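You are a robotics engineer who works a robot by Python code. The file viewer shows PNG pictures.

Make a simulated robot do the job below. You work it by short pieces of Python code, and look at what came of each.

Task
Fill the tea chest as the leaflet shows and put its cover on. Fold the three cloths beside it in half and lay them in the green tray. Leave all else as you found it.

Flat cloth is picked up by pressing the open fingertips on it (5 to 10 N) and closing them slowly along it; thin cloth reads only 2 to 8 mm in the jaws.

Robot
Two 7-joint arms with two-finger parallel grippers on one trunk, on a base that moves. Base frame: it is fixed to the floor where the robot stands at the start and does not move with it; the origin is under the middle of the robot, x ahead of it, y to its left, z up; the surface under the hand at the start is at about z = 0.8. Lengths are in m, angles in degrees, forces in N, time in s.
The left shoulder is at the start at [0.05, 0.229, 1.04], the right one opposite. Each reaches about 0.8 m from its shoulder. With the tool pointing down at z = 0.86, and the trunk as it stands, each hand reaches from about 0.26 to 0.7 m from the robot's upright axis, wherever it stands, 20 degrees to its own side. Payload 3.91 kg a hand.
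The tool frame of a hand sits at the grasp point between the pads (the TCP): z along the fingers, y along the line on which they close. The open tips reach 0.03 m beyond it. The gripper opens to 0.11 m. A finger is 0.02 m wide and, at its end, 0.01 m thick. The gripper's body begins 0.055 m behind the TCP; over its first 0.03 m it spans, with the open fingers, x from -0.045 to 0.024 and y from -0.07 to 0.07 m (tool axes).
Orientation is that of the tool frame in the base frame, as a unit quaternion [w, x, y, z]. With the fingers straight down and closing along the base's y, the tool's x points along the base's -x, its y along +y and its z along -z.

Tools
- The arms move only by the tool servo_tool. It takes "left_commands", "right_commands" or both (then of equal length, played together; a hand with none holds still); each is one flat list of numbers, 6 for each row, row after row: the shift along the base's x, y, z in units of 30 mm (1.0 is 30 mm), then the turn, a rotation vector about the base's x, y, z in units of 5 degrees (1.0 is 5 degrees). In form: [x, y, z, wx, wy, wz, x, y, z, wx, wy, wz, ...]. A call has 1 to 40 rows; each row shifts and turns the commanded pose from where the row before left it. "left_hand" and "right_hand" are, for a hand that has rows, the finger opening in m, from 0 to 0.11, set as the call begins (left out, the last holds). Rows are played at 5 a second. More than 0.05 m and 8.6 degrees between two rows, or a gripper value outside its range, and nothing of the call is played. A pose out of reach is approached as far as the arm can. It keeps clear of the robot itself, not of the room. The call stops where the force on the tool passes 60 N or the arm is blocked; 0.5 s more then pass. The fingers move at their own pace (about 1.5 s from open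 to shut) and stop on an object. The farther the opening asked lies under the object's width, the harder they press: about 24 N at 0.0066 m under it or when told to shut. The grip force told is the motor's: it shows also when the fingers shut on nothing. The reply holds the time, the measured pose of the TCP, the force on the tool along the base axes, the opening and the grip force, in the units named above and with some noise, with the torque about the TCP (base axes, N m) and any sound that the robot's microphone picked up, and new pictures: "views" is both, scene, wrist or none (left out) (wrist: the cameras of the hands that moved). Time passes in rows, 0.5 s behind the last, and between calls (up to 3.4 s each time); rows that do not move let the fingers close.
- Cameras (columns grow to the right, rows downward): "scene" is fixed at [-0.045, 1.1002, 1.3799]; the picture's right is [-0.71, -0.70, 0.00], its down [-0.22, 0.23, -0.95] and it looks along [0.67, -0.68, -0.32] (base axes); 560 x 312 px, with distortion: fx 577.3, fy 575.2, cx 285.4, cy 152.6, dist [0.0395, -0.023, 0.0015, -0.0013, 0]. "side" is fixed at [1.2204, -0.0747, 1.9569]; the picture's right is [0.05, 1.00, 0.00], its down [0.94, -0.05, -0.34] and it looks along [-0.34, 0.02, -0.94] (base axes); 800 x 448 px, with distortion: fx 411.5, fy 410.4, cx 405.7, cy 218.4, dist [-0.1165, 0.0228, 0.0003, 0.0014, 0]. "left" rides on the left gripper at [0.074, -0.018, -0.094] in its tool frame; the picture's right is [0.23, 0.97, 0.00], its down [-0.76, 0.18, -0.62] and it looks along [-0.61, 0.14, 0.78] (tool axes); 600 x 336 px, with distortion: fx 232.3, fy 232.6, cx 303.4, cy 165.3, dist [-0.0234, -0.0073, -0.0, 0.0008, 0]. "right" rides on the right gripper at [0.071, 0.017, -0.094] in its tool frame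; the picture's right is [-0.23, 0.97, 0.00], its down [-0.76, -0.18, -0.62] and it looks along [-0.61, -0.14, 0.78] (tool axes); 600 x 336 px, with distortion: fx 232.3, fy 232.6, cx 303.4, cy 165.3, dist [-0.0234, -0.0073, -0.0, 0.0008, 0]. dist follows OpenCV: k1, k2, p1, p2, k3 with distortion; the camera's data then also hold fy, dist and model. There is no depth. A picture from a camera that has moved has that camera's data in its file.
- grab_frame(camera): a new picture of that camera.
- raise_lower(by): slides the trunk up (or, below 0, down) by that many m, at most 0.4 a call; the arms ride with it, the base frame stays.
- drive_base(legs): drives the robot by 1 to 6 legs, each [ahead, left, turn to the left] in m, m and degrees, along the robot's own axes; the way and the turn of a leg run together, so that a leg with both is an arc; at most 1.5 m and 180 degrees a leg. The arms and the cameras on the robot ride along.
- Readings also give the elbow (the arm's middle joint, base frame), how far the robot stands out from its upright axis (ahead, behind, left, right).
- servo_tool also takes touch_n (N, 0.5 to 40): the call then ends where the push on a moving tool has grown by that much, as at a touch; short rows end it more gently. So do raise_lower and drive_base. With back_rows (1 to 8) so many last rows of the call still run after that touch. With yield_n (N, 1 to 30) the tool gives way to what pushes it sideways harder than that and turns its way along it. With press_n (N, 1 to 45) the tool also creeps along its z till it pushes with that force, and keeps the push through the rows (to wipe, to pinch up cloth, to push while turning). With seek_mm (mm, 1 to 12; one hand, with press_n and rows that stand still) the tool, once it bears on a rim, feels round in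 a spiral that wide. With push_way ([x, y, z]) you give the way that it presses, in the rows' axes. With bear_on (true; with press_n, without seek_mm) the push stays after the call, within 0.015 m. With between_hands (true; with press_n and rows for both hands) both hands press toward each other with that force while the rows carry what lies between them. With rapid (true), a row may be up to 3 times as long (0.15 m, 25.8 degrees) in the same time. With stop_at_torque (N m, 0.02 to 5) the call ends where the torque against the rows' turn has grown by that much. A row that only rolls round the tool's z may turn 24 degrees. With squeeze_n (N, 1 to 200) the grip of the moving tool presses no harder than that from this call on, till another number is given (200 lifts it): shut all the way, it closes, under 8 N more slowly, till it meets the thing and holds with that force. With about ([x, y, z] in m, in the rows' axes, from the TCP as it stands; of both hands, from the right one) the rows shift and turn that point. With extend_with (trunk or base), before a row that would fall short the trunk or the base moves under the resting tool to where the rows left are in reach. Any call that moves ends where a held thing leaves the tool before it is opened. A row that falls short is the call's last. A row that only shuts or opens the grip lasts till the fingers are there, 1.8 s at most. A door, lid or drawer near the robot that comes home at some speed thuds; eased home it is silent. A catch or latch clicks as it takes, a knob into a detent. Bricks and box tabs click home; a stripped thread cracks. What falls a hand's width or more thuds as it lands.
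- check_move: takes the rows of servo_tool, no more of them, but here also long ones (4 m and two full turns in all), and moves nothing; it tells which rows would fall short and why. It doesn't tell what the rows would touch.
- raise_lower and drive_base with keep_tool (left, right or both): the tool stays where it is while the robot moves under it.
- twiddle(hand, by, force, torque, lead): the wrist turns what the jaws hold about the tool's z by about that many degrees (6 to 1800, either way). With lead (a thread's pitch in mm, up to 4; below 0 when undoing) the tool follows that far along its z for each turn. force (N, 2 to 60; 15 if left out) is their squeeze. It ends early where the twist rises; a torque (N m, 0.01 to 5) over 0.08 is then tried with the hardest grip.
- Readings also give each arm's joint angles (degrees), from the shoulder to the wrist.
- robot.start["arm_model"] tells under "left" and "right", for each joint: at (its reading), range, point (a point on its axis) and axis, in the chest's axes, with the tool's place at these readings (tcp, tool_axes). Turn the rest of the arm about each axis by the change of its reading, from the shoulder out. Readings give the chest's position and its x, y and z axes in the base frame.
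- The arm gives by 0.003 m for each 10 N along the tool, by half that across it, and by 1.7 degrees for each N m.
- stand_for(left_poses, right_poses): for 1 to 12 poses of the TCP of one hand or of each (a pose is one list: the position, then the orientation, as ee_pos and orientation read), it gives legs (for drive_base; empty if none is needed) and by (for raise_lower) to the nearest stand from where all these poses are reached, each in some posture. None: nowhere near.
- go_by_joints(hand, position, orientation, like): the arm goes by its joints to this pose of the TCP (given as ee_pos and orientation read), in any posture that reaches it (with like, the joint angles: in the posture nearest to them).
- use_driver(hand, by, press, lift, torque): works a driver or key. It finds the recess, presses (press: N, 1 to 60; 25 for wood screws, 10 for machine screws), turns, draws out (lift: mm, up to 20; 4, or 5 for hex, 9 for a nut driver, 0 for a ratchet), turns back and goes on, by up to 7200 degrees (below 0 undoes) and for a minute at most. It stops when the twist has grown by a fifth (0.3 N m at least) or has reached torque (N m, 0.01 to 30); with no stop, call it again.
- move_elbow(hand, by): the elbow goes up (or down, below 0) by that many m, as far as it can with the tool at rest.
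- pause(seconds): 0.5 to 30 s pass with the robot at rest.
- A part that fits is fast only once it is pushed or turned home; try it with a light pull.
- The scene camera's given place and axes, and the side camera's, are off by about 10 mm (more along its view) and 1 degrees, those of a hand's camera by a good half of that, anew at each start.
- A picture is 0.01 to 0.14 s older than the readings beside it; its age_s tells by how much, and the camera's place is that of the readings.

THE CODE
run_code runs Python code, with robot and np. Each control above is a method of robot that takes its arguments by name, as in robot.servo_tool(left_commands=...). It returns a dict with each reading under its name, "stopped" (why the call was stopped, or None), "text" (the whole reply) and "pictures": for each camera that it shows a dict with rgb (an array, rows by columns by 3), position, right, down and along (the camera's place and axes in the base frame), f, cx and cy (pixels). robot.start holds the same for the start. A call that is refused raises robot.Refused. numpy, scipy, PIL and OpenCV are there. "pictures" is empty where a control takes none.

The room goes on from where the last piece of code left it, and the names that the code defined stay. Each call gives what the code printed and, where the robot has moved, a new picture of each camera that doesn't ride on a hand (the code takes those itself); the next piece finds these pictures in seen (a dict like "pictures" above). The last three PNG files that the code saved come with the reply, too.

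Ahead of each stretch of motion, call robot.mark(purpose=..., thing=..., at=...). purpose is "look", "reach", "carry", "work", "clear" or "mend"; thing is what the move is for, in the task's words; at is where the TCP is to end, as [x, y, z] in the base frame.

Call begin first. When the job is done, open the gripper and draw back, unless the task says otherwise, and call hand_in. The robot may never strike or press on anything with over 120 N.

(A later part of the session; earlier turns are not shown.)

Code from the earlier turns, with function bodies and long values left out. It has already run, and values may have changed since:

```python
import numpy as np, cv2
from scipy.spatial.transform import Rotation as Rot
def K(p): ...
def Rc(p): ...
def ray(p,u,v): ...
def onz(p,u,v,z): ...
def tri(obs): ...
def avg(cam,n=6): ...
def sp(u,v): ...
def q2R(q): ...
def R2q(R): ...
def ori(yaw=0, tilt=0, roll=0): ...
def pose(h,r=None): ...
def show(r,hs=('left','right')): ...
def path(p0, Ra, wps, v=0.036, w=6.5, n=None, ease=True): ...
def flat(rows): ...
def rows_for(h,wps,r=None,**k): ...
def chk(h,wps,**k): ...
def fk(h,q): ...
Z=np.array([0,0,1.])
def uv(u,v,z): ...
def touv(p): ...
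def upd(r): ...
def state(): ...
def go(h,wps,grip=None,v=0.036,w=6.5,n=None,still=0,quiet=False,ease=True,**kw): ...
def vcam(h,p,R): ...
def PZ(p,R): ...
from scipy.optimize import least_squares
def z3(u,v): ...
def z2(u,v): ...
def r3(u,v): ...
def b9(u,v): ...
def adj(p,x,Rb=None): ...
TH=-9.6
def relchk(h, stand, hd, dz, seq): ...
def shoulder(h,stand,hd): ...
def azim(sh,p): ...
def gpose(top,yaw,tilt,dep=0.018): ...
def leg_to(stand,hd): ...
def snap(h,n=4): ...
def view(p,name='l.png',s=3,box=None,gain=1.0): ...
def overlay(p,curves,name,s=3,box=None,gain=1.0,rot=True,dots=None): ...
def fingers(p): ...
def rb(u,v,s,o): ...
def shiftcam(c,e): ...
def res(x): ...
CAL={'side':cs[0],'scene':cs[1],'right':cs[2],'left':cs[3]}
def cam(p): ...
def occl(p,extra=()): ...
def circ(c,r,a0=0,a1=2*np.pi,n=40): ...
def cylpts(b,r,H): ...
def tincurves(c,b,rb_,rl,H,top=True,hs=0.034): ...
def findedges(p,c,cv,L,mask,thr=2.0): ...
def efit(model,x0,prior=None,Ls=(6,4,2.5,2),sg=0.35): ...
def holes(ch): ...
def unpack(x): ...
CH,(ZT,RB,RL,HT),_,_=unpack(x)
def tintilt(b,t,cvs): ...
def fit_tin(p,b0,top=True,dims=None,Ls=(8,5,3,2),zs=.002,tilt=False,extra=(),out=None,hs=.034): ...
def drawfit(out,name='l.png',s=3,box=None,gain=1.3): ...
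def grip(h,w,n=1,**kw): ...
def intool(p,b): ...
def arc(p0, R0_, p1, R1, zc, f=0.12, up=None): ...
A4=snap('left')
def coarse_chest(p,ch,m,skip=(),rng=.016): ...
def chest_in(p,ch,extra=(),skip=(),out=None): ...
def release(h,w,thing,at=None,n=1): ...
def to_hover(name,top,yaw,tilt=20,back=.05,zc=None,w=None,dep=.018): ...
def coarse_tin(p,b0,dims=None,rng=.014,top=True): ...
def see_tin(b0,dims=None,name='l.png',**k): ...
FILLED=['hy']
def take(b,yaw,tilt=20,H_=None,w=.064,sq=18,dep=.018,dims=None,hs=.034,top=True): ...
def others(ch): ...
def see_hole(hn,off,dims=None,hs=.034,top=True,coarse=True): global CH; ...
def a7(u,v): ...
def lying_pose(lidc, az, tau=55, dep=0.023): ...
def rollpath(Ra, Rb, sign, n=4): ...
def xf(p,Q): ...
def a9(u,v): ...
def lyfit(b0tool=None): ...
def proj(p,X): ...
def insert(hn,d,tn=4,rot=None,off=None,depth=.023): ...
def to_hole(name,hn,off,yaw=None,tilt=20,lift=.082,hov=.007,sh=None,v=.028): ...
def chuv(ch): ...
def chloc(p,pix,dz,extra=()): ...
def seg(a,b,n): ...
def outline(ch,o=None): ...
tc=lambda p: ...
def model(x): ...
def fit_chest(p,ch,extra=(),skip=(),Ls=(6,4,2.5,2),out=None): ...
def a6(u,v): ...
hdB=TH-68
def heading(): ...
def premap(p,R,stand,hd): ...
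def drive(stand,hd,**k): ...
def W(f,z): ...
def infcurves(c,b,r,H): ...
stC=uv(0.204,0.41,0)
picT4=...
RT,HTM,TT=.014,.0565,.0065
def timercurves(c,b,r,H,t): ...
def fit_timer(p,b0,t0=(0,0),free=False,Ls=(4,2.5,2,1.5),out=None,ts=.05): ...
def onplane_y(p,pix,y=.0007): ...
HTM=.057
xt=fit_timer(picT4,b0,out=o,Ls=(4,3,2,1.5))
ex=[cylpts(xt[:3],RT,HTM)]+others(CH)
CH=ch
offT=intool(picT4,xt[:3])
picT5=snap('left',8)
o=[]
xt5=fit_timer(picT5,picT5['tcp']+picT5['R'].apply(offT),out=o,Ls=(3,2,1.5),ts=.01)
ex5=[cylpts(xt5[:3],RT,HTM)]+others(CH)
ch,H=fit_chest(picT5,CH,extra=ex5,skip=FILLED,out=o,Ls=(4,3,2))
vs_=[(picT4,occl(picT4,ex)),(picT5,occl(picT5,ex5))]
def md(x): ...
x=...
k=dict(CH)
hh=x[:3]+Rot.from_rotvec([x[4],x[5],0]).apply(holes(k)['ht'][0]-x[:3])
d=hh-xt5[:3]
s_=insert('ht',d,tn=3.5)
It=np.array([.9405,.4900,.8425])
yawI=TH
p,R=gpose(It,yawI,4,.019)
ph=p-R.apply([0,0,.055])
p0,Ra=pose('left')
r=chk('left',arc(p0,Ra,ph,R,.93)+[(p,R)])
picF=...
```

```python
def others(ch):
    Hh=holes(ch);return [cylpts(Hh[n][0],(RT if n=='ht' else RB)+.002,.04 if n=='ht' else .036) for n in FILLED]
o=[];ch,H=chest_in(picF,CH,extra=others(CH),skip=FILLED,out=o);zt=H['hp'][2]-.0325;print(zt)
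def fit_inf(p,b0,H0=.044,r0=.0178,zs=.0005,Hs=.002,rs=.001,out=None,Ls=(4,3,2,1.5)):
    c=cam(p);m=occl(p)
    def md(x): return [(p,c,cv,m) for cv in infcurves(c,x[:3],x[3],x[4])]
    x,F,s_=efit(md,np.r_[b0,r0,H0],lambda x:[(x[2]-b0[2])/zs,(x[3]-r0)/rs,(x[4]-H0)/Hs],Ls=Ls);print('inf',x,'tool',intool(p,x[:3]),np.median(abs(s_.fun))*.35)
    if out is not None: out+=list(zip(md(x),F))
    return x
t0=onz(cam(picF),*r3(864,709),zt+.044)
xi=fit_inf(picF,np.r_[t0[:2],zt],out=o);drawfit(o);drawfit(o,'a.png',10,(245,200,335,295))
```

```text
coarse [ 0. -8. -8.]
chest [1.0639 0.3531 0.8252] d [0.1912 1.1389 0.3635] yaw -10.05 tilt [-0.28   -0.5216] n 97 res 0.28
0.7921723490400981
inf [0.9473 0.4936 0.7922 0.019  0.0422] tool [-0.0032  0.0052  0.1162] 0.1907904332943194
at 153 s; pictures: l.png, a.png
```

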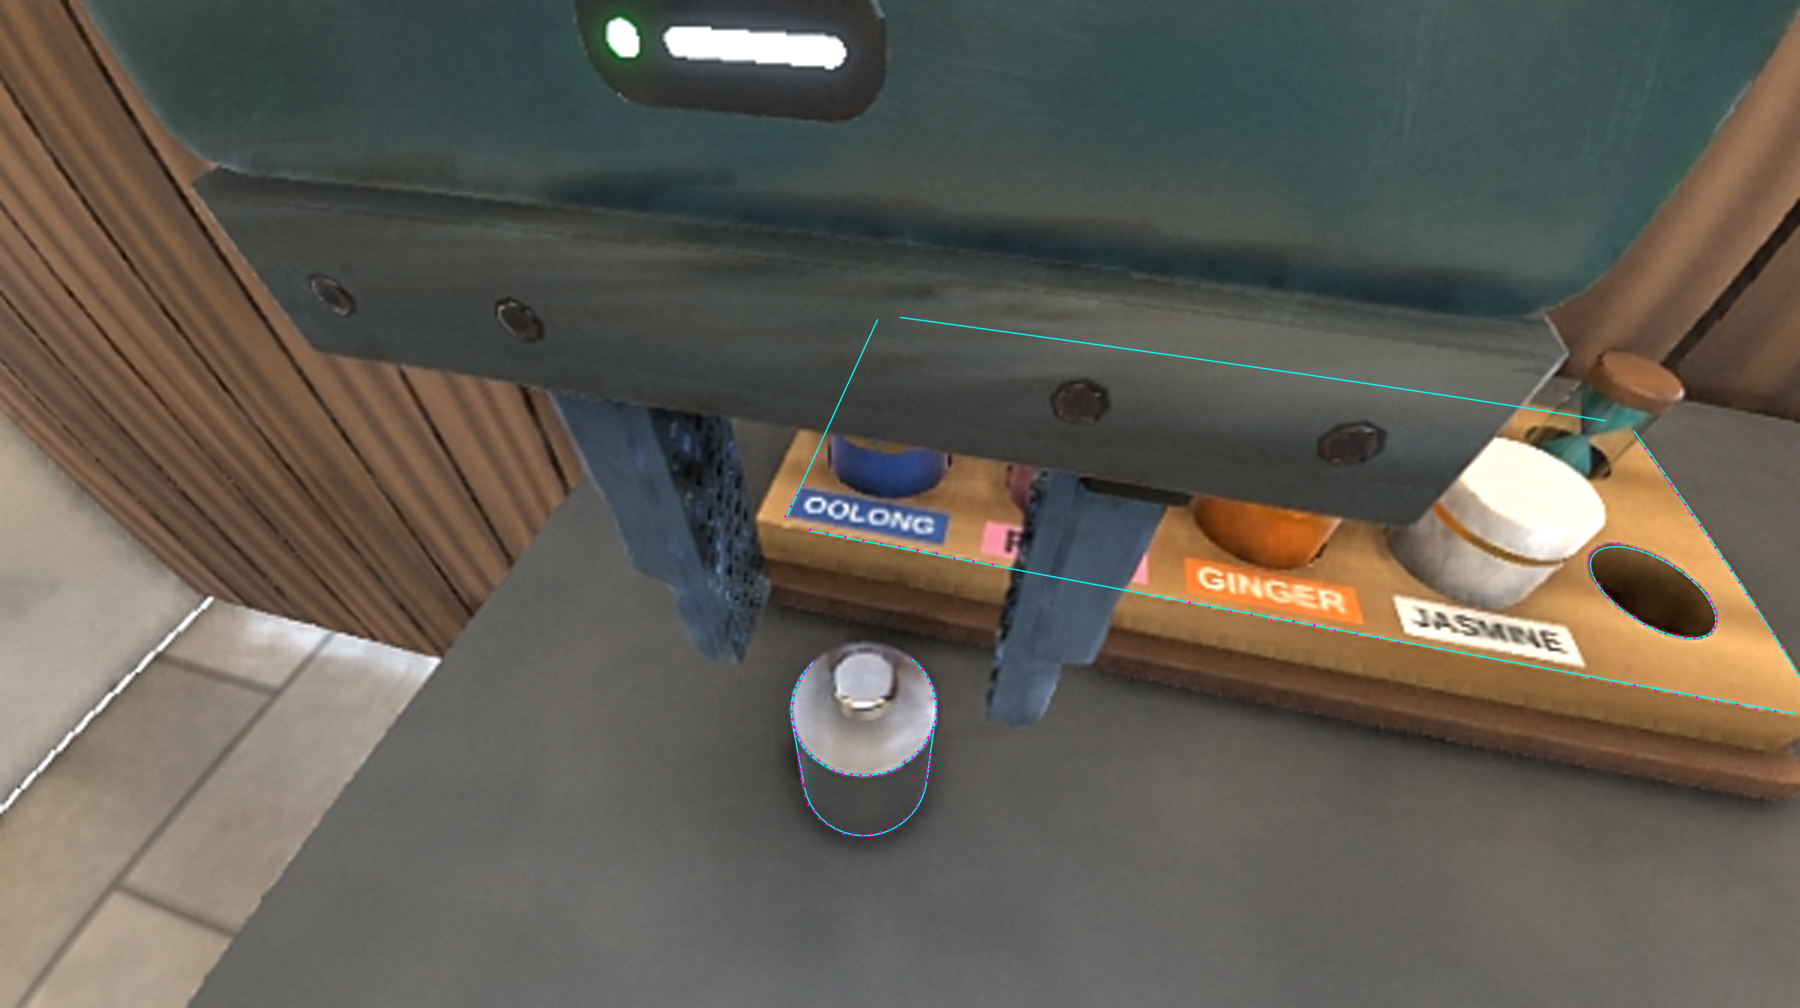

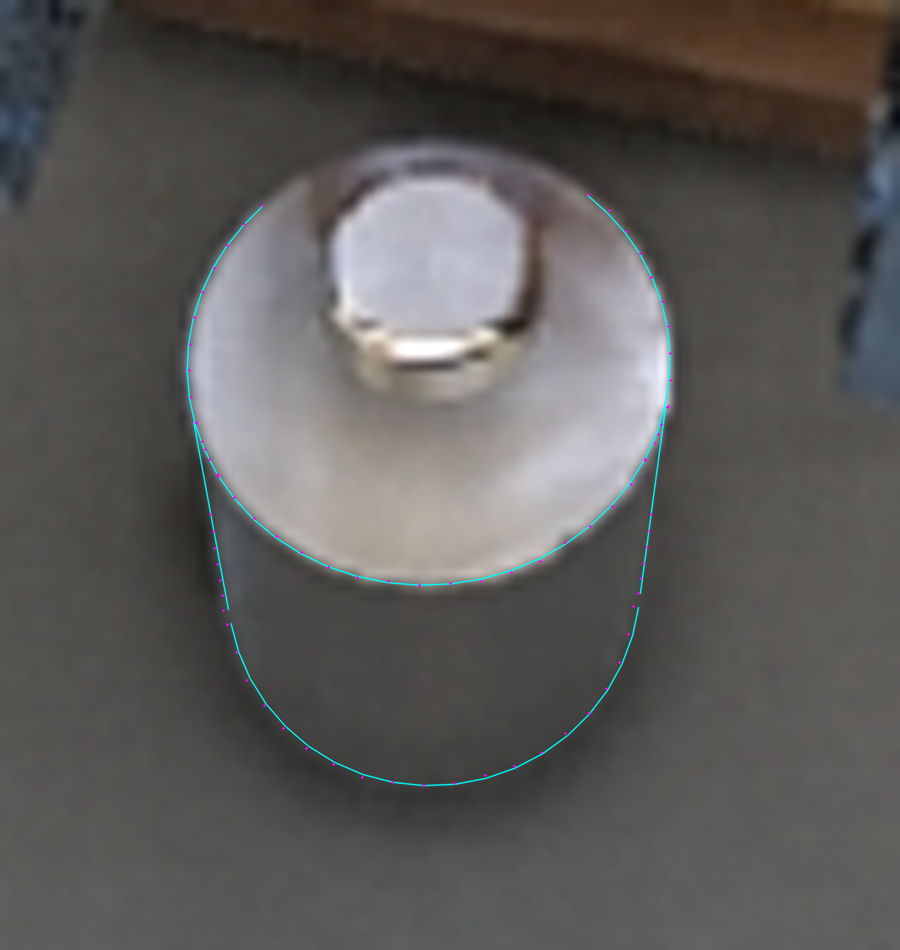

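```python
def labels(ch,lb=None):
    u,v=chuv(ch);a,b,w=ch['lb'] if lb is None else lb;o=[]
    for n,(hc,r) in holes(ch).items():
        if n in('hi','ht'): continue
        q=[hc+u*a-v*w,hc+u*a+v*w,hc+u*b+v*w,hc+u*b-v*w]
        def sg(p,q,n): return p+np.outer(np.linspace(.15,.85,n),q-p)
        o+=[sg(q[0],q[1],8),sg(q[1],q[2],4),sg(q[2],q[3],8),sg(q[3],q[0],4)]
    return o
k4=dict(CH);k4['c']=np.array([1.0593,.3608,.8268]);k4['yaw']=np.radians(-9.5)
k4,H4=fit_chest(A4,k4,extra=tc(A4),Ls=(3,2,2));u_,v_=chuv(k4)
for a in [(415,793),(622,851),(591,908),(374,843)]:
    q=onz(cam(A4),*r3(*a),H4['hk'][2])-H4['hk'];print(round(q@u_,4),round(q@v_,4))
Rt_=Rot.from_rotvec([*k4['tilt'],0]);m4=occl(A4,tc(A4))
def md(x): return [(A4,cam(A4),k4['c']+Rt_.apply(cv-k4['c']),m4) for cv in labels(k4,x)]
x,F,s_=efit(md,[-.0245,-.039,.026],Ls=(3,2,1.5));print(x,np.median(abs(s_.fun))*.35);CH['lb']=x
def fit_chest(p,ch,extra=(),skip=(),Ls=(6,4,2.5,2),out=None):
    c=cam(p);m=occl(p,extra);c0=ch['c']
    def mk(x):
        d=dict(ch);d['c']=x[:3];d['yaw']=x[3];return d
    def model(x):
        R=Rot.from_rotvec([x[4],x[5],0]);k=mk(x)
        return [(p,c,x[:3]+R.apply(cv-x[:3]),m) for cv in [circ(hc,r) for n,(hc,r) in holes(k).items() if n not in skip]+outline(k)+labels(k)]
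    x,F,s=efit(model,np.r_[c0,ch['yaw'],0,0],lambda x:np.r_[(x[:3]-c0)/.005,(x[3]-ch['yaw'])/.01,x[4:]/.005],Ls=Ls)
    R=Rot.from_rotvec([x[4],x[5],0])
    H={n:x[:3]+R.apply(hc-x[:3]) for n,(hc,r) in holes(mk(x)).items()}
    print('chest',x[:3],'d',(x[:3]-c0)*1000,'yaw',np.degrees(x[3]).round(2),'tilt',np.degrees(x[4:]),'n',sum(f[2].sum() for f in F),'res',round(np.median(abs(s.fun))*.35,2))
    if out is not None: out+=list(zip(model(x),F))
    k=mk(x);k['tilt']=x[4:]
    return k,H
CH['c']=np.array([1.060,.3615,.8325]);CH['yaw']=np.radians(-9.5)
o=[];ch,H=fit_chest(picF,CH,extra=others(CH),skip=FILLED,out=o,Ls=(5,3,2,2));zt=H['hp'][2]-.0325;print(zt)
t0=onz(cam(picF),*r3(864,709),zt+.042)
xi=fit_inf(picF,np.r_[t0[:2],zt],H0=.042,out=o);drawfit(o)
```

```text
chest [1.0593 0.3609 0.8286] d [0.0496 0.0586 1.8132] yaw -9.44 tilt [ 0.6316 -0.1521] n 285 res 0.1
-0.0245 0.0266
-0.025 -0.0259
-0.0379 -0.0263
-0.0374 0.0257
[-0.0242 -0.0382  0.0259] 0.07556605777756194
chest [1.0605 0.3595 0.8323] d [ 0.4503 -1.985  -0.2115] yaw -10.15 tilt [ 0.8742 -0.4702] n 147 res 0.21
0.8006577080696015
inf [0.9386 0.4927 0.8007 0.0171 0.0502] tool [0.0046 0.0027 0.1071] 0.1618972134990476
at 153 s; pictures: l.png
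```

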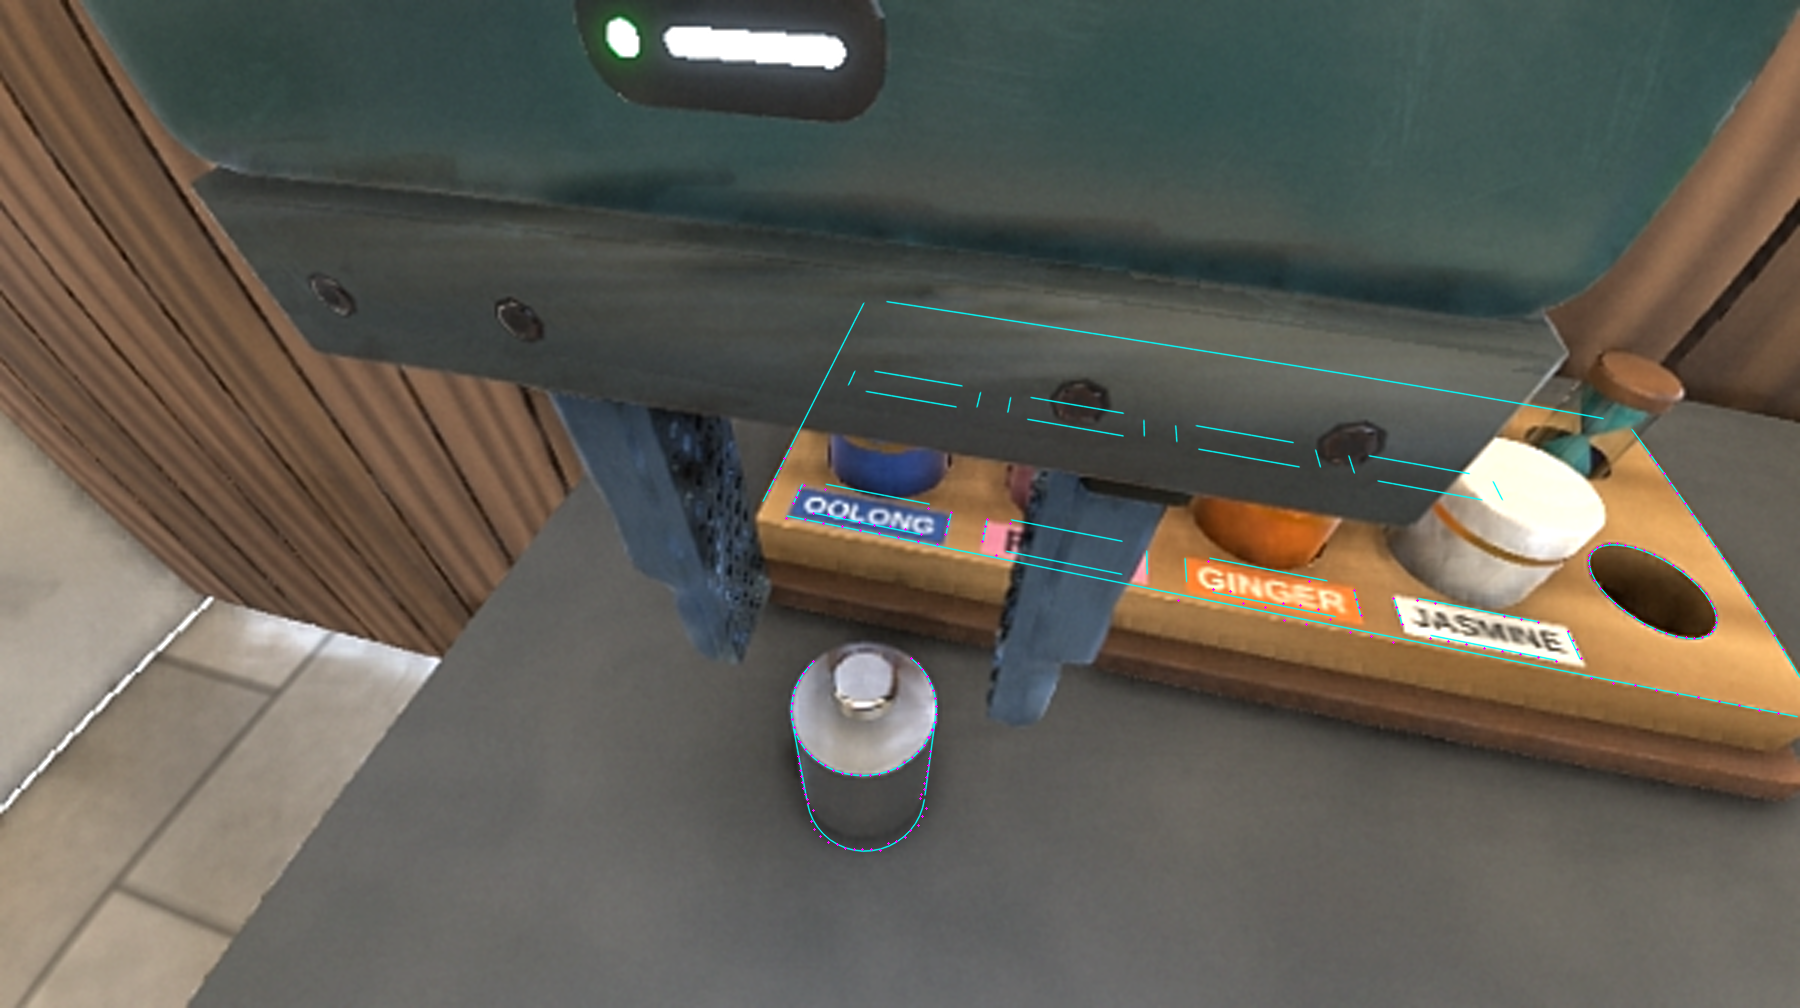

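```python
def seed_chest(p,obs,ch):
    c=cam(p)
    def f(x):
        k=dict(ch);k['c']=x[:3];k['yaw']=x[3];u,v=chuv(k);Hh=holes(k);a,b,w=k['lb'];o=[]
        for n,cs4 in obs.items():
            for (da,dw),q in zip([(a,w),(a,-w),(b,-w),(b,w)],cs4): o+=list(proj(c,x[:3]+Rot.from_rotvec([.011,-.005,0]).apply(Hh[n][0]+u*da+v*dw-x[:3]))[0]-r3(*q))
        return o
    s=least_squares(f,np.r_[ch['c'],ch['yaw']]);k=dict(ch);k['c']=s.x[:3];k['yaw']=s.x[3];print('seed',s.x[:3],np.degrees(s.x[3]),np.std(s.fun));return k
k=seed_chest(picF,dict(hb=[(799,488),(951,516),(943,544),(787,517)],hw=[(1395,595),(1568,629),(1587,668),(1402,630)],ho=[(1184,558),(1352,589),(1365,625),(1186,592)]),CH)
o=[];ch,H=fit_chest(picF,k,extra=others(k),skip=FILLED,out=o,Ls=(2.5,2,1.5));zt=H['hp'][2]-.0325;print(zt)
t0=onz(cam(picF),*r3(864,709),zt+.041)
xi=fit_inf(picF,np.r_[t0[:2],zt],H0=.041,r0=.018,out=o,Ls=(1.5,1.5));drawfit(o)
chF=ch
```

```text
seed [1.0586 0.3607 0.8325] -9.586345044154157 0.4553201106709153
chest [1.0588 0.3607 0.8326] d [0.1976 0.0324 0.1337] yaw -9.42 tilt [ 0.7579 -0.6862] n 160 res 0.12
0.8007626819697473
inf [0.9437 0.4932 0.8008 0.0182 0.0405] tool [-0.0003  0.0042  0.1073] 0.18770703404816752
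at 153 s; pictures: l.png
```

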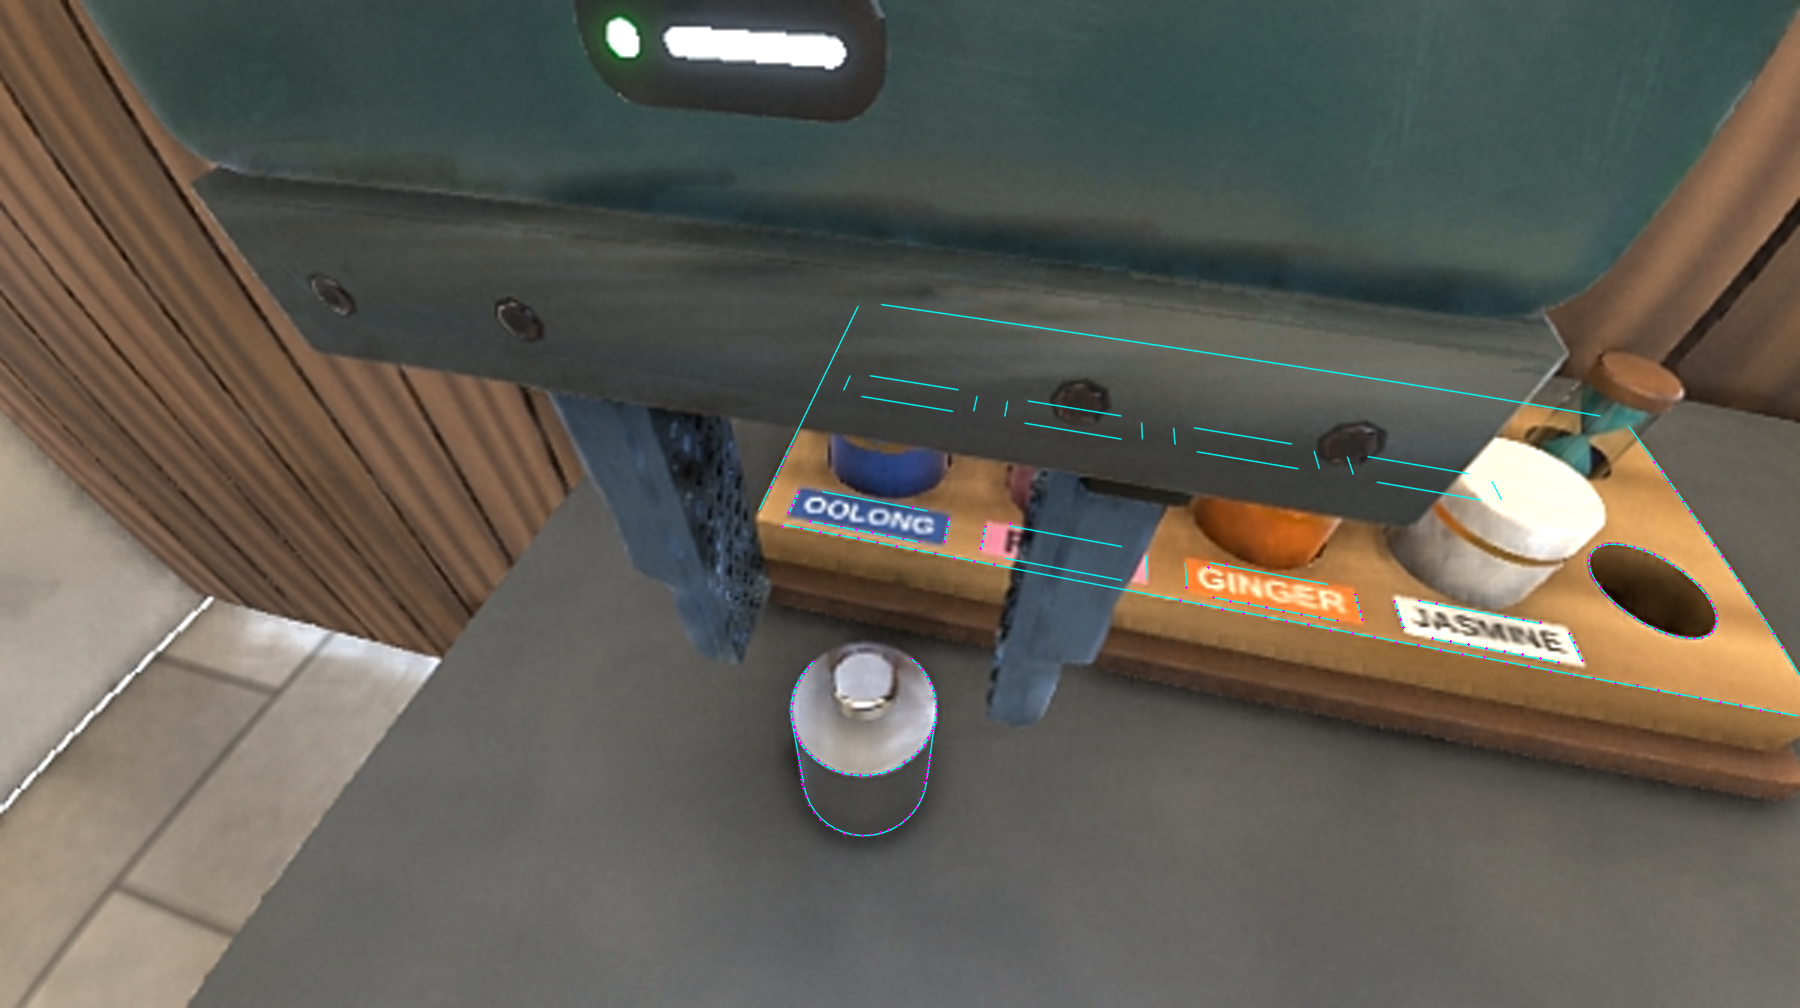

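```python
CH=chF;b=xi[:3].copy();b[2]-=.0005
p,R=gpose(b+[0,0,.041],yawI,4,.018)
go('left',[(p,R)],v=.02,grip=.056,quiet=True)
r=grip('left',0.0,squeeze_n=200)
G=snap('left',8);o=[];xg=fit_inf(G,b,H0=.041,r0=.018,out=o,Ls=(3,2,1.5),rs=.0002,zs=.001);drawfit(o,'a.png',8,(230,170,350,300));off=intool(G,xg[:3])
hc=holes(CH)['hi'][0];Rh=ori(TH-4,4);ph=hc+[0,0,.007]-Rh.apply(off);p0,Ra=pose('left')
a=touv(p0);z_=touv(ph)
wps=[(uv(a[0],a[1]-.004,a[2]+.035),None),(uv(a[0]+.008,a[1]-.07,z_[2]+.018),None),(uv(a[0]+.04,z_[1]+.045,z_[2]+.018),Rh),(uv(z_[0]-.008,z_[1],z_[2]+.013),Rh),(ph,Rh)]
robot.mark(purpose='carry',thing='tea infuser',at=(ph-[0,0,.0255]).tolist())
r=go('left',wps,v=.028)
picF2=snap('left',8);o=[]
xg=fit_inf(picF2,picF2['tcp']+picF2['R'].apply(off),H0=xg[4],r0=xg[3],out=o,Ls=(3,2,1.5),rs=.0002,zs=.001,Hs=.0005)
ch,H=fit_chest(picF2,CH,extra=others(CH)+[cylpts(xg[:3],.018,.052)],skip=FILLED,out=o,Ls=(5,3,2,1.5));drawfit(o)
d=H['hi']-xg[:3];print(d*1000)
```

```text
t 154.8 stopped None base [0.2684, 0.3743, -77.5] chest [0.268, 0.372, 1.1196]
  left [0.943, 0.494, 0.8531] yaw/roll/tilt [-9.6  0.1  3.7] F [0.1, -0.2, -0.2] T [0.04, 0.03, 0.01] w 0.0348 g 24.0 elb [0.691, 0.612, 1.1812] q [70.8, 134.3, -104.7, 92.1, 102.3, -58.2, 21.2]
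  > left joints allow a turn about the tool's z of: [190.0, -180.0]
inf [0.9428 0.4946 0.8005 0.0181 0.0416] tool [0.0037 0.0005 0.0525] 0.08390006511349253
t 158.1 stopped None base [0.2684, 0.3743, -77.5] chest [0.268, 0.372, 1.1196]
  left [1.0039, 0.2396, 0.8926] yaw/roll/tilt [-13.5   0.    4.3] F [0.2, -0.4, -0.6] T [0.05, 0.03, 0.01] w 0.0346 g 24.2 elb [0.7977, 0.4651, 1.1451] q [56.3, 100.2, -71.4, 75.8, 96.5, -74.0, 40.2]
  > left joints allow a turn about the tool's z of: [210.0, -130.0]
inf [1.004  0.2399 0.8397 0.0181 0.0413] tool [0.0039 0.0003 0.0528] 0.07374594119217465
chest [1.0571 0.36   0.8337] d [-1.6676 -0.6946  1.0563] yaw -9.58 tilt [ 0.4361 -0.7548] n 125 res 0.23
[-1.6246 -0.2778 -7.6395]
at 158 s; pictures: scene, side, a.png, l.png
```

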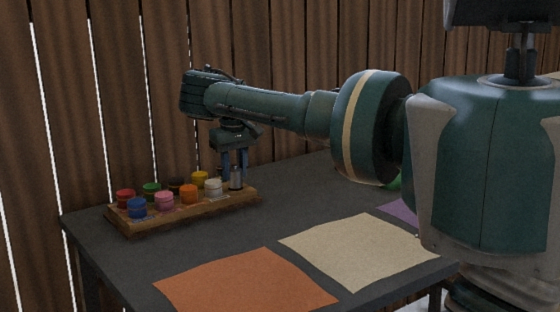

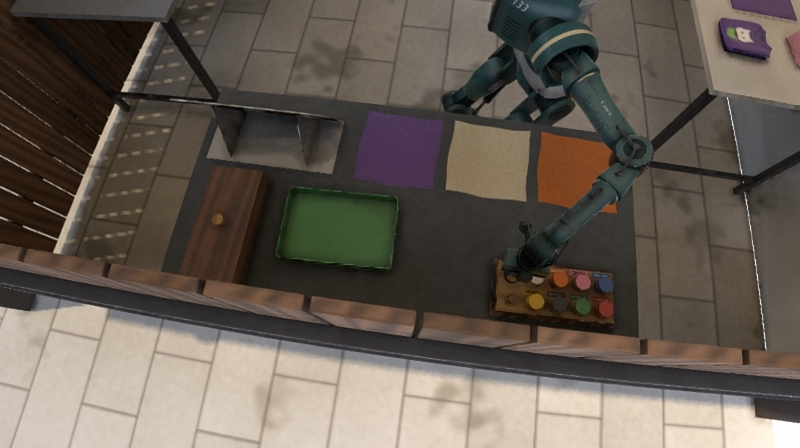

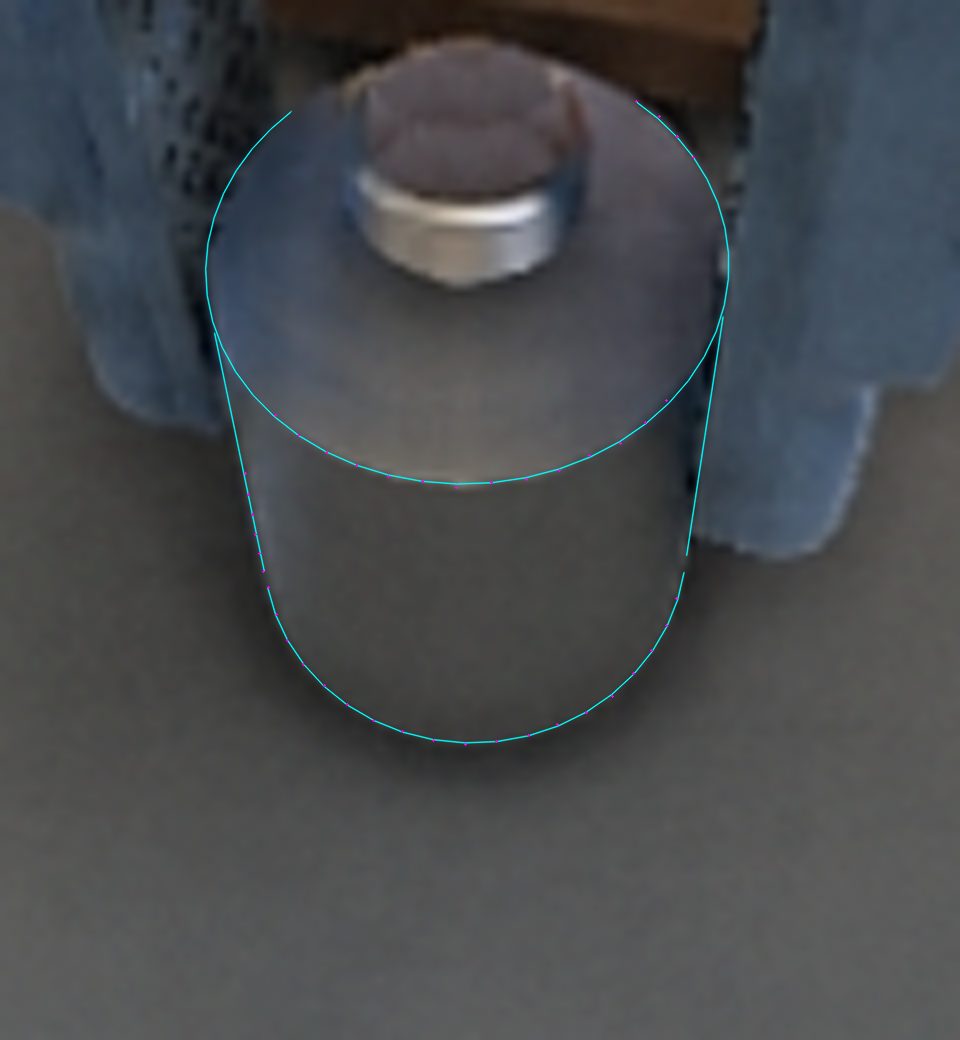

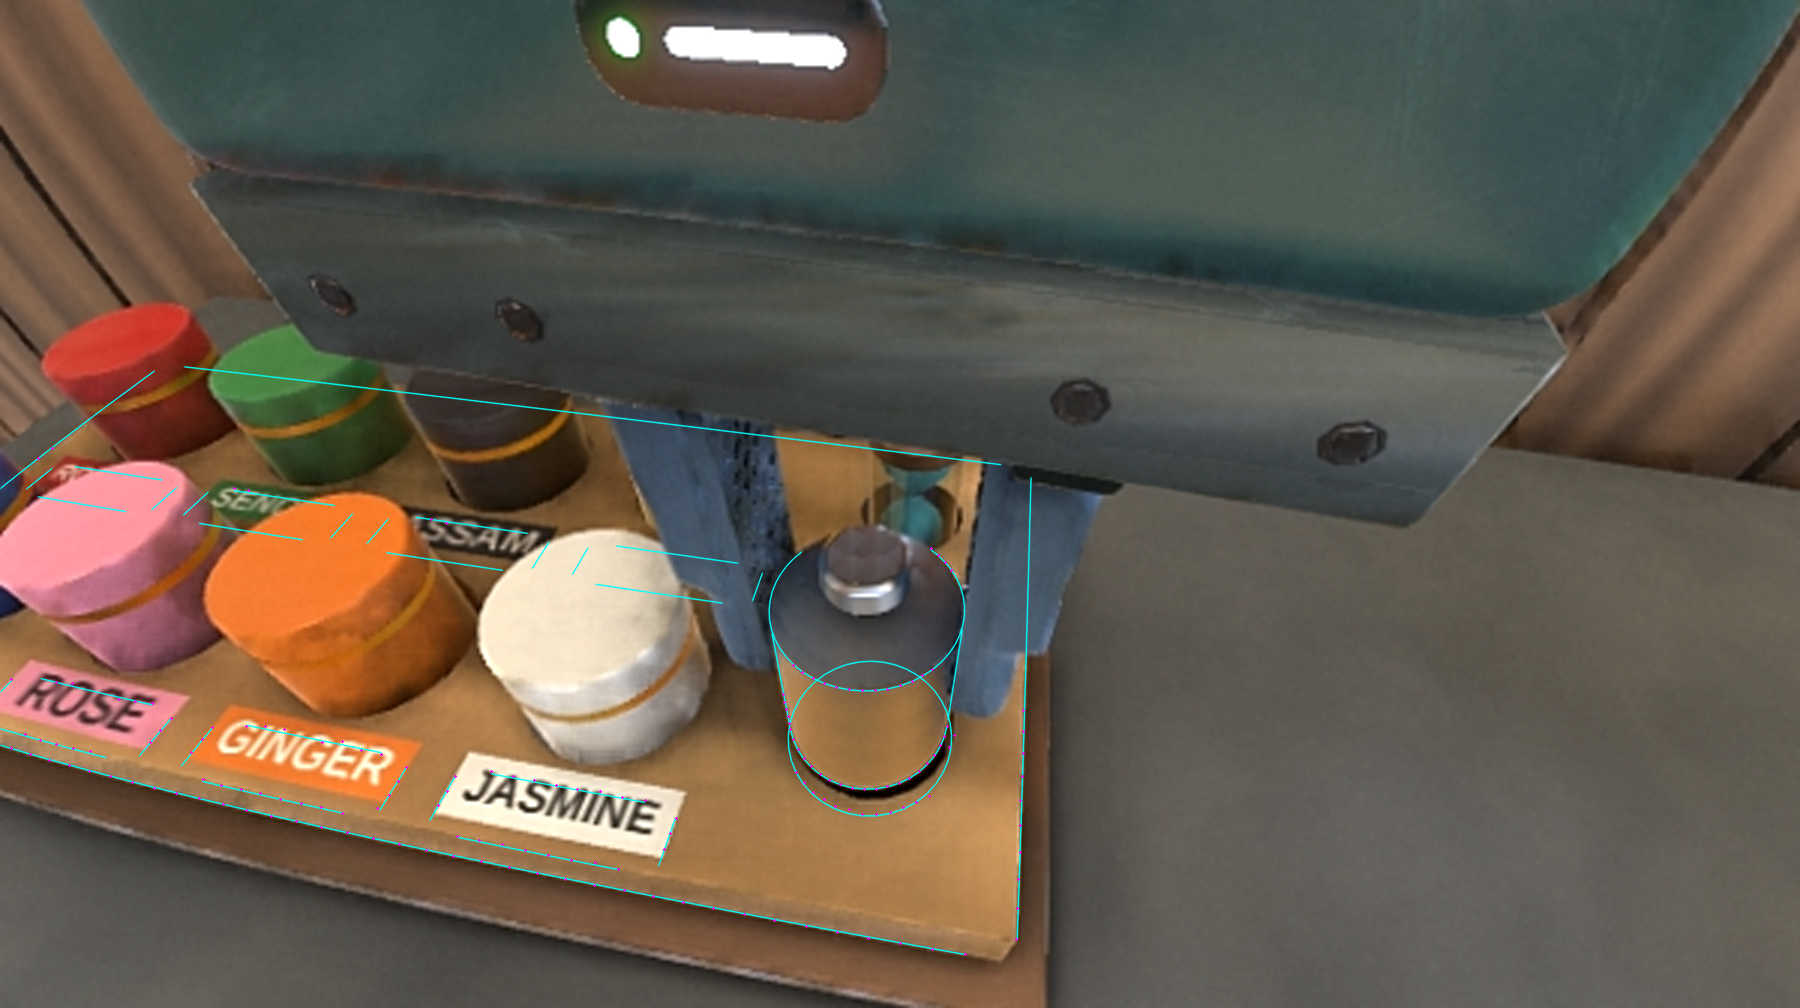

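```python
k=seed_chest(picF2,dict(hw=[(468,753),(686,791),(661,860),(435,814)],ho=[(229,704),(421,741),(383,800),(186,758)]),CH)
o=[];ch,H=fit_chest(picF2,k,extra=others(k)+[cylpts(xg[:3],.018,.052)],skip=FILLED,out=o,Ls=(2.5,2,1.5));drawfit(o)
d=H['hi']-xg[:3];print(d*1000);chF2=ch
```

```text
seed [1.0606 0.3587 0.834 ] -9.782333695194234 0.37975419958270745
chest [1.0608 0.3593 0.8334] d [ 0.2571  0.6725 -0.5951] yaw -9.6 tilt [ 0.5878 -0.523 ] n 128 res 0.13
[ 2.0622 -0.9316 -8.0239]
at 158 s; pictures: l.png
```

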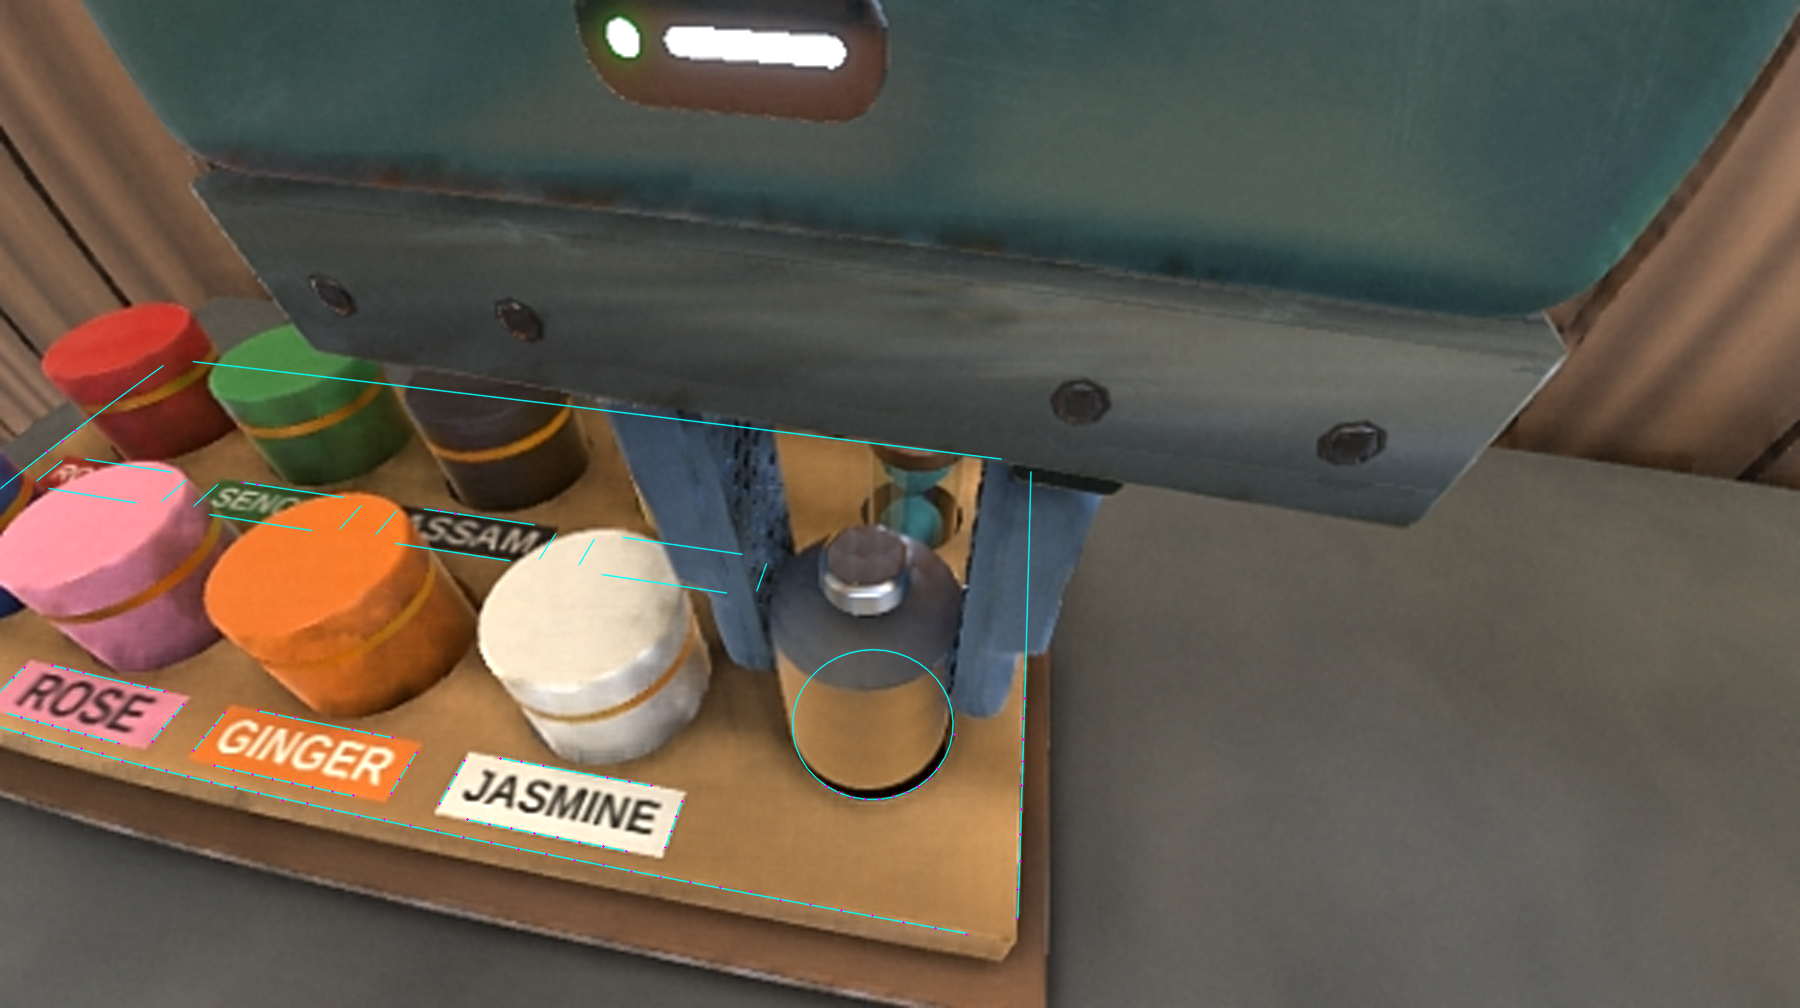

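```python
CH=ch
s_=insert('hi',d)
picF3=snap('left',6);view(picF3,gain=1.2)
print(fit_inf(picF3,picF3['tcp']+picF3['R'].apply(off),H0=.0413,r0=.0181,Ls=(2,1.5),rs=.0002,zs=.001,Hs=.0002))
```

```text
t 160.3 stopped stopped in row 7 (left hand): the force on the tool changed by as much as was asked; the commanded pose now lies on the row's line, as far along as the tool got base [0.2684, 0.3743, -77.5] chest [0.2679, 0.372, 1.1196]
  left [1.0063, 0.2386, 0.8663] yaw/roll/tilt [-13.6   0.    4.3] F [0.2, -0.3, 0.2] T [0.03, 0.03, 0.01] w 0.0348 g 23.6 elb [0.801, 0.4579, 1.1389] q [54.5, 98.5, -74.0, 74.0, 97.5, -69.7, 39.6]
  > left joints allow a turn about the tool's z of: [210.0, -130.0]
  > stopped in row 7 (left hand): the force on the tool changed by as much as was asked; the commanded pose now lies on the row's line, as far along as the tool got
sunk 0.018276134173949243 xy err [ 0.3378 -0.0684]
inf [1.0066 0.2391 0.8133 0.0181 0.0413] tool [0.0037 0.0005 0.0528] 0.15093746542218328
[1.0066 0.2391 0.8133 0.0181 0.0413]
at 160 s; pictures: scene, side, l.png
```

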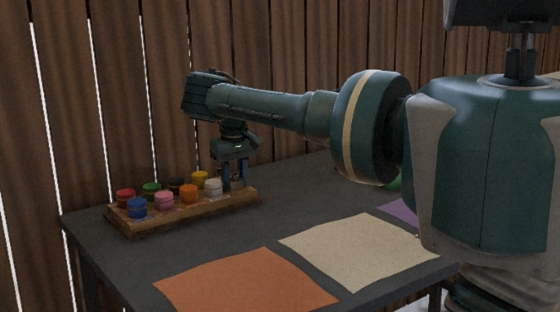

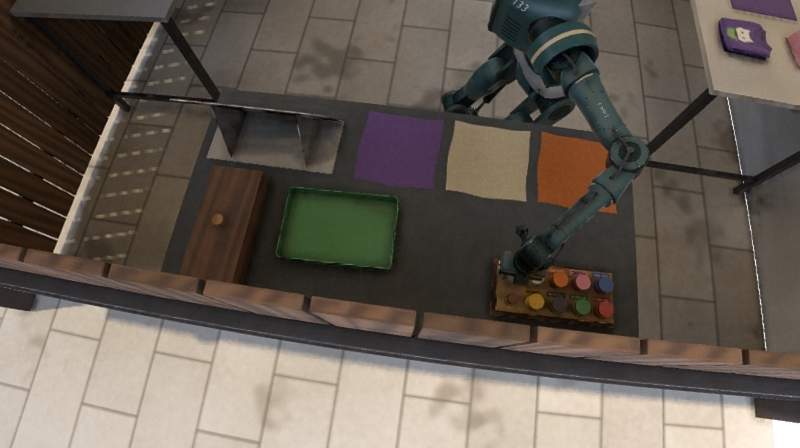

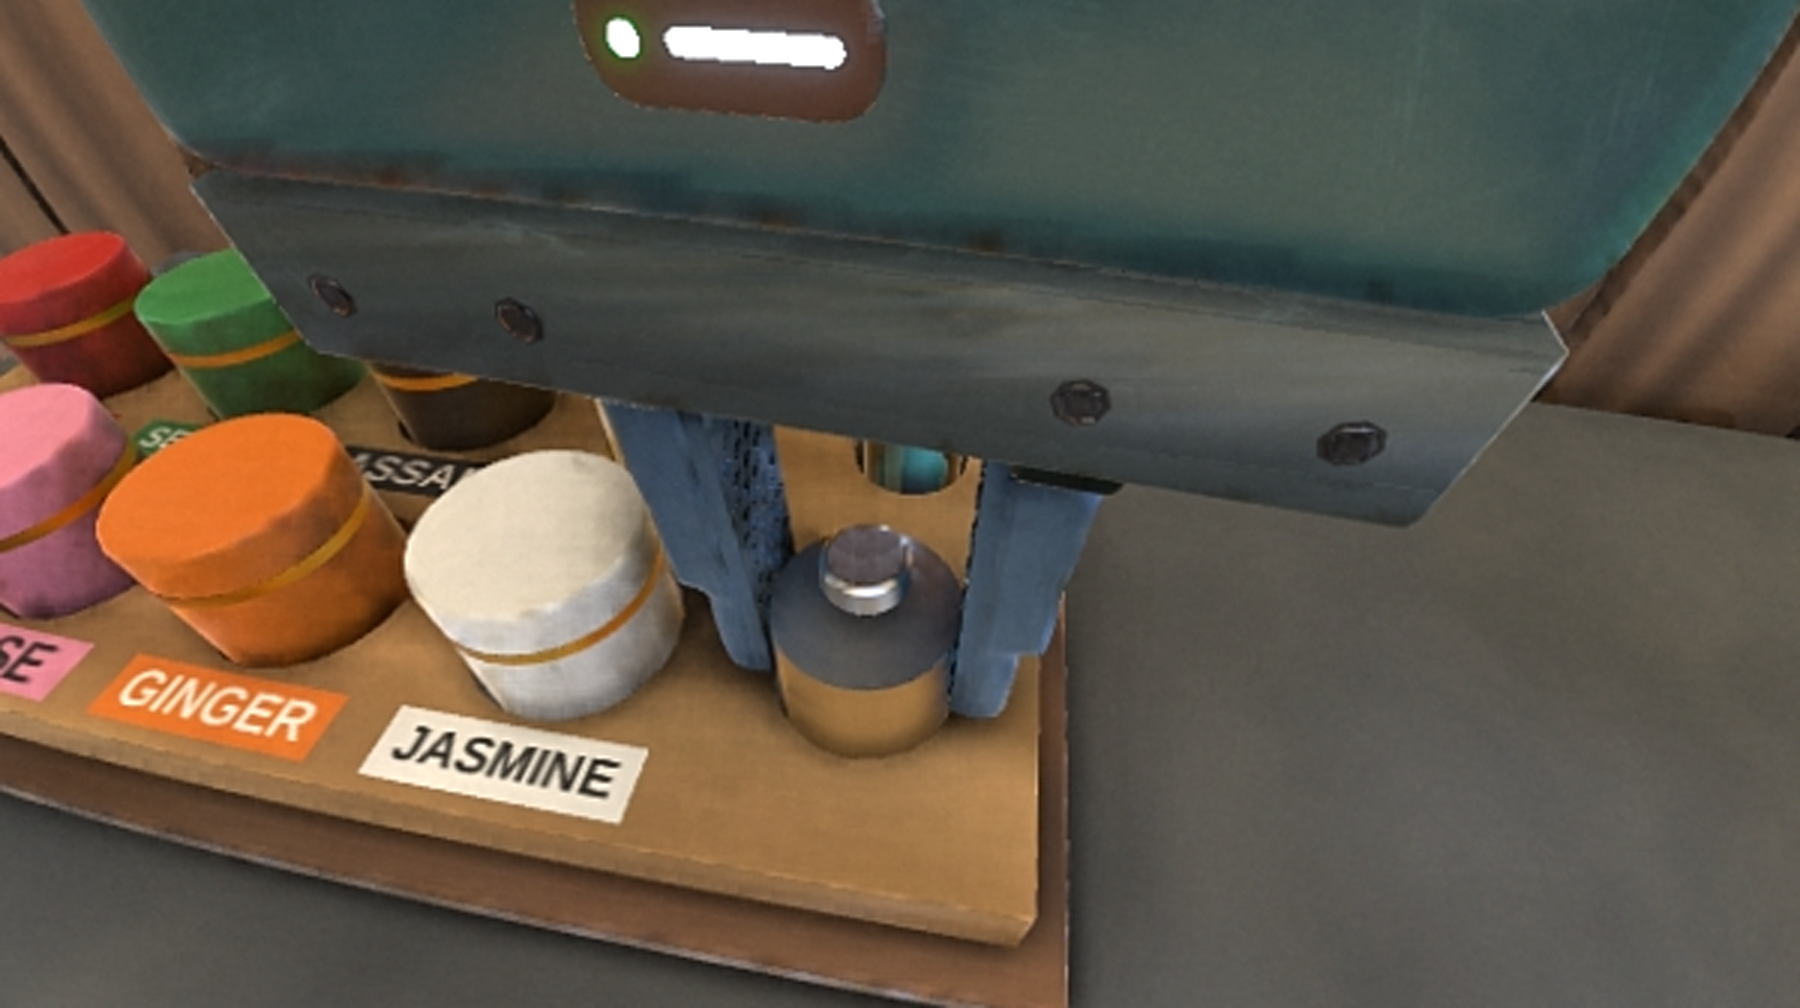

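```python
release('left',.05,'tea infuser')
KN=uv(.913,-.429,.894)
stD=uv(0.204,-0.18,0);shD=shoulder('left',stD,hdB)
def box_edges(c,yaw,hu,hv,z0,z1,n=20):
    u=np.array([np.cos(yaw),np.sin(yaw),0]);v=np.array([-u[1],u[0],0]);c=np.array(c)*[1,1,0]
    q=[c-u*hu-v*hv,c+u*hu-v*hv,c+u*hu+v*hv,c-u*hu+v*hv];E={}
    for i,nm in enumerate(['right','back','left','front']):
        E['b_'+nm]=seg(q[i]+Z*z0,q[(i+1)%4]+Z*z0,n);E['t_'+nm]=seg(q[i]+Z*z1,q[(i+1)%4]+Z*z1,n)
    for i,nm in enumerate(['fr','br','bl','fl']): E['v_'+nm]=seg(q[i]+Z*z0,q[i]+Z*z1,8)
    return E
cc=CH['c']+chuv(CH)[0]*(CH['ol'][0]+CH['ol'][1])/2;print(touv(cc))
for tl in (12,):
    p,R=gpose(KN,TH-90,tl,.022)
    relchk('left',stD,hdB,.09,[(p+[0,0,.09],R),(p,R),(p+[0,0,.08],R),(p+uv(0,.15,.09),ori(TH-45,tl)),(uv(.93,-.06,.99),ori(TH,tl))])
    p,R=gpose(np.r_[cc[:2],.907],TH,tl,.022)
    relchk('left',stC,hdB,.09,[(p+[0,0,.09],R),(p,R)])
for tl,nm in((10,'a.png'),(20,'b.png')):
    p,R=gpose(np.r_[cc[:2],.907+.028],TH,tl,.022);vc=adj(vcam('left',p,R),CAL['left']);vc['rgb']=picF3['rgb']//3
    overlay(vc,list(box_edges(cc,np.radians(TH),.08,.173,.839,.905).values())+list(box_edges(cc,np.radians(TH),.079,.173,.80,.811).values())[::2],nm,2)
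```

```text
t 160.8 stopped None base [0.2684, 0.3743, -77.5] chest [0.268, 0.372, 1.1196]
  left [1.0063, 0.2387, 0.8662] yaw/roll/tilt [-13.6   0.    4.3] F [0.3, -0.2, -0.3] T [0.02, 0.04, 0.0] w 0.0498 g 0.0 elb [0.8011, 0.4582, 1.14] q [54.5, 98.5, -74.0, 74.1, 97.5, -69.7, 39.6]
  > left joints allow a turn about the tool's z of: [210.0, -130.0]
[0.9802 0.5312 0.8334]
every row is in reach
every row is in reach
at 161 s; pictures: scene, side, a.png, b.png
```

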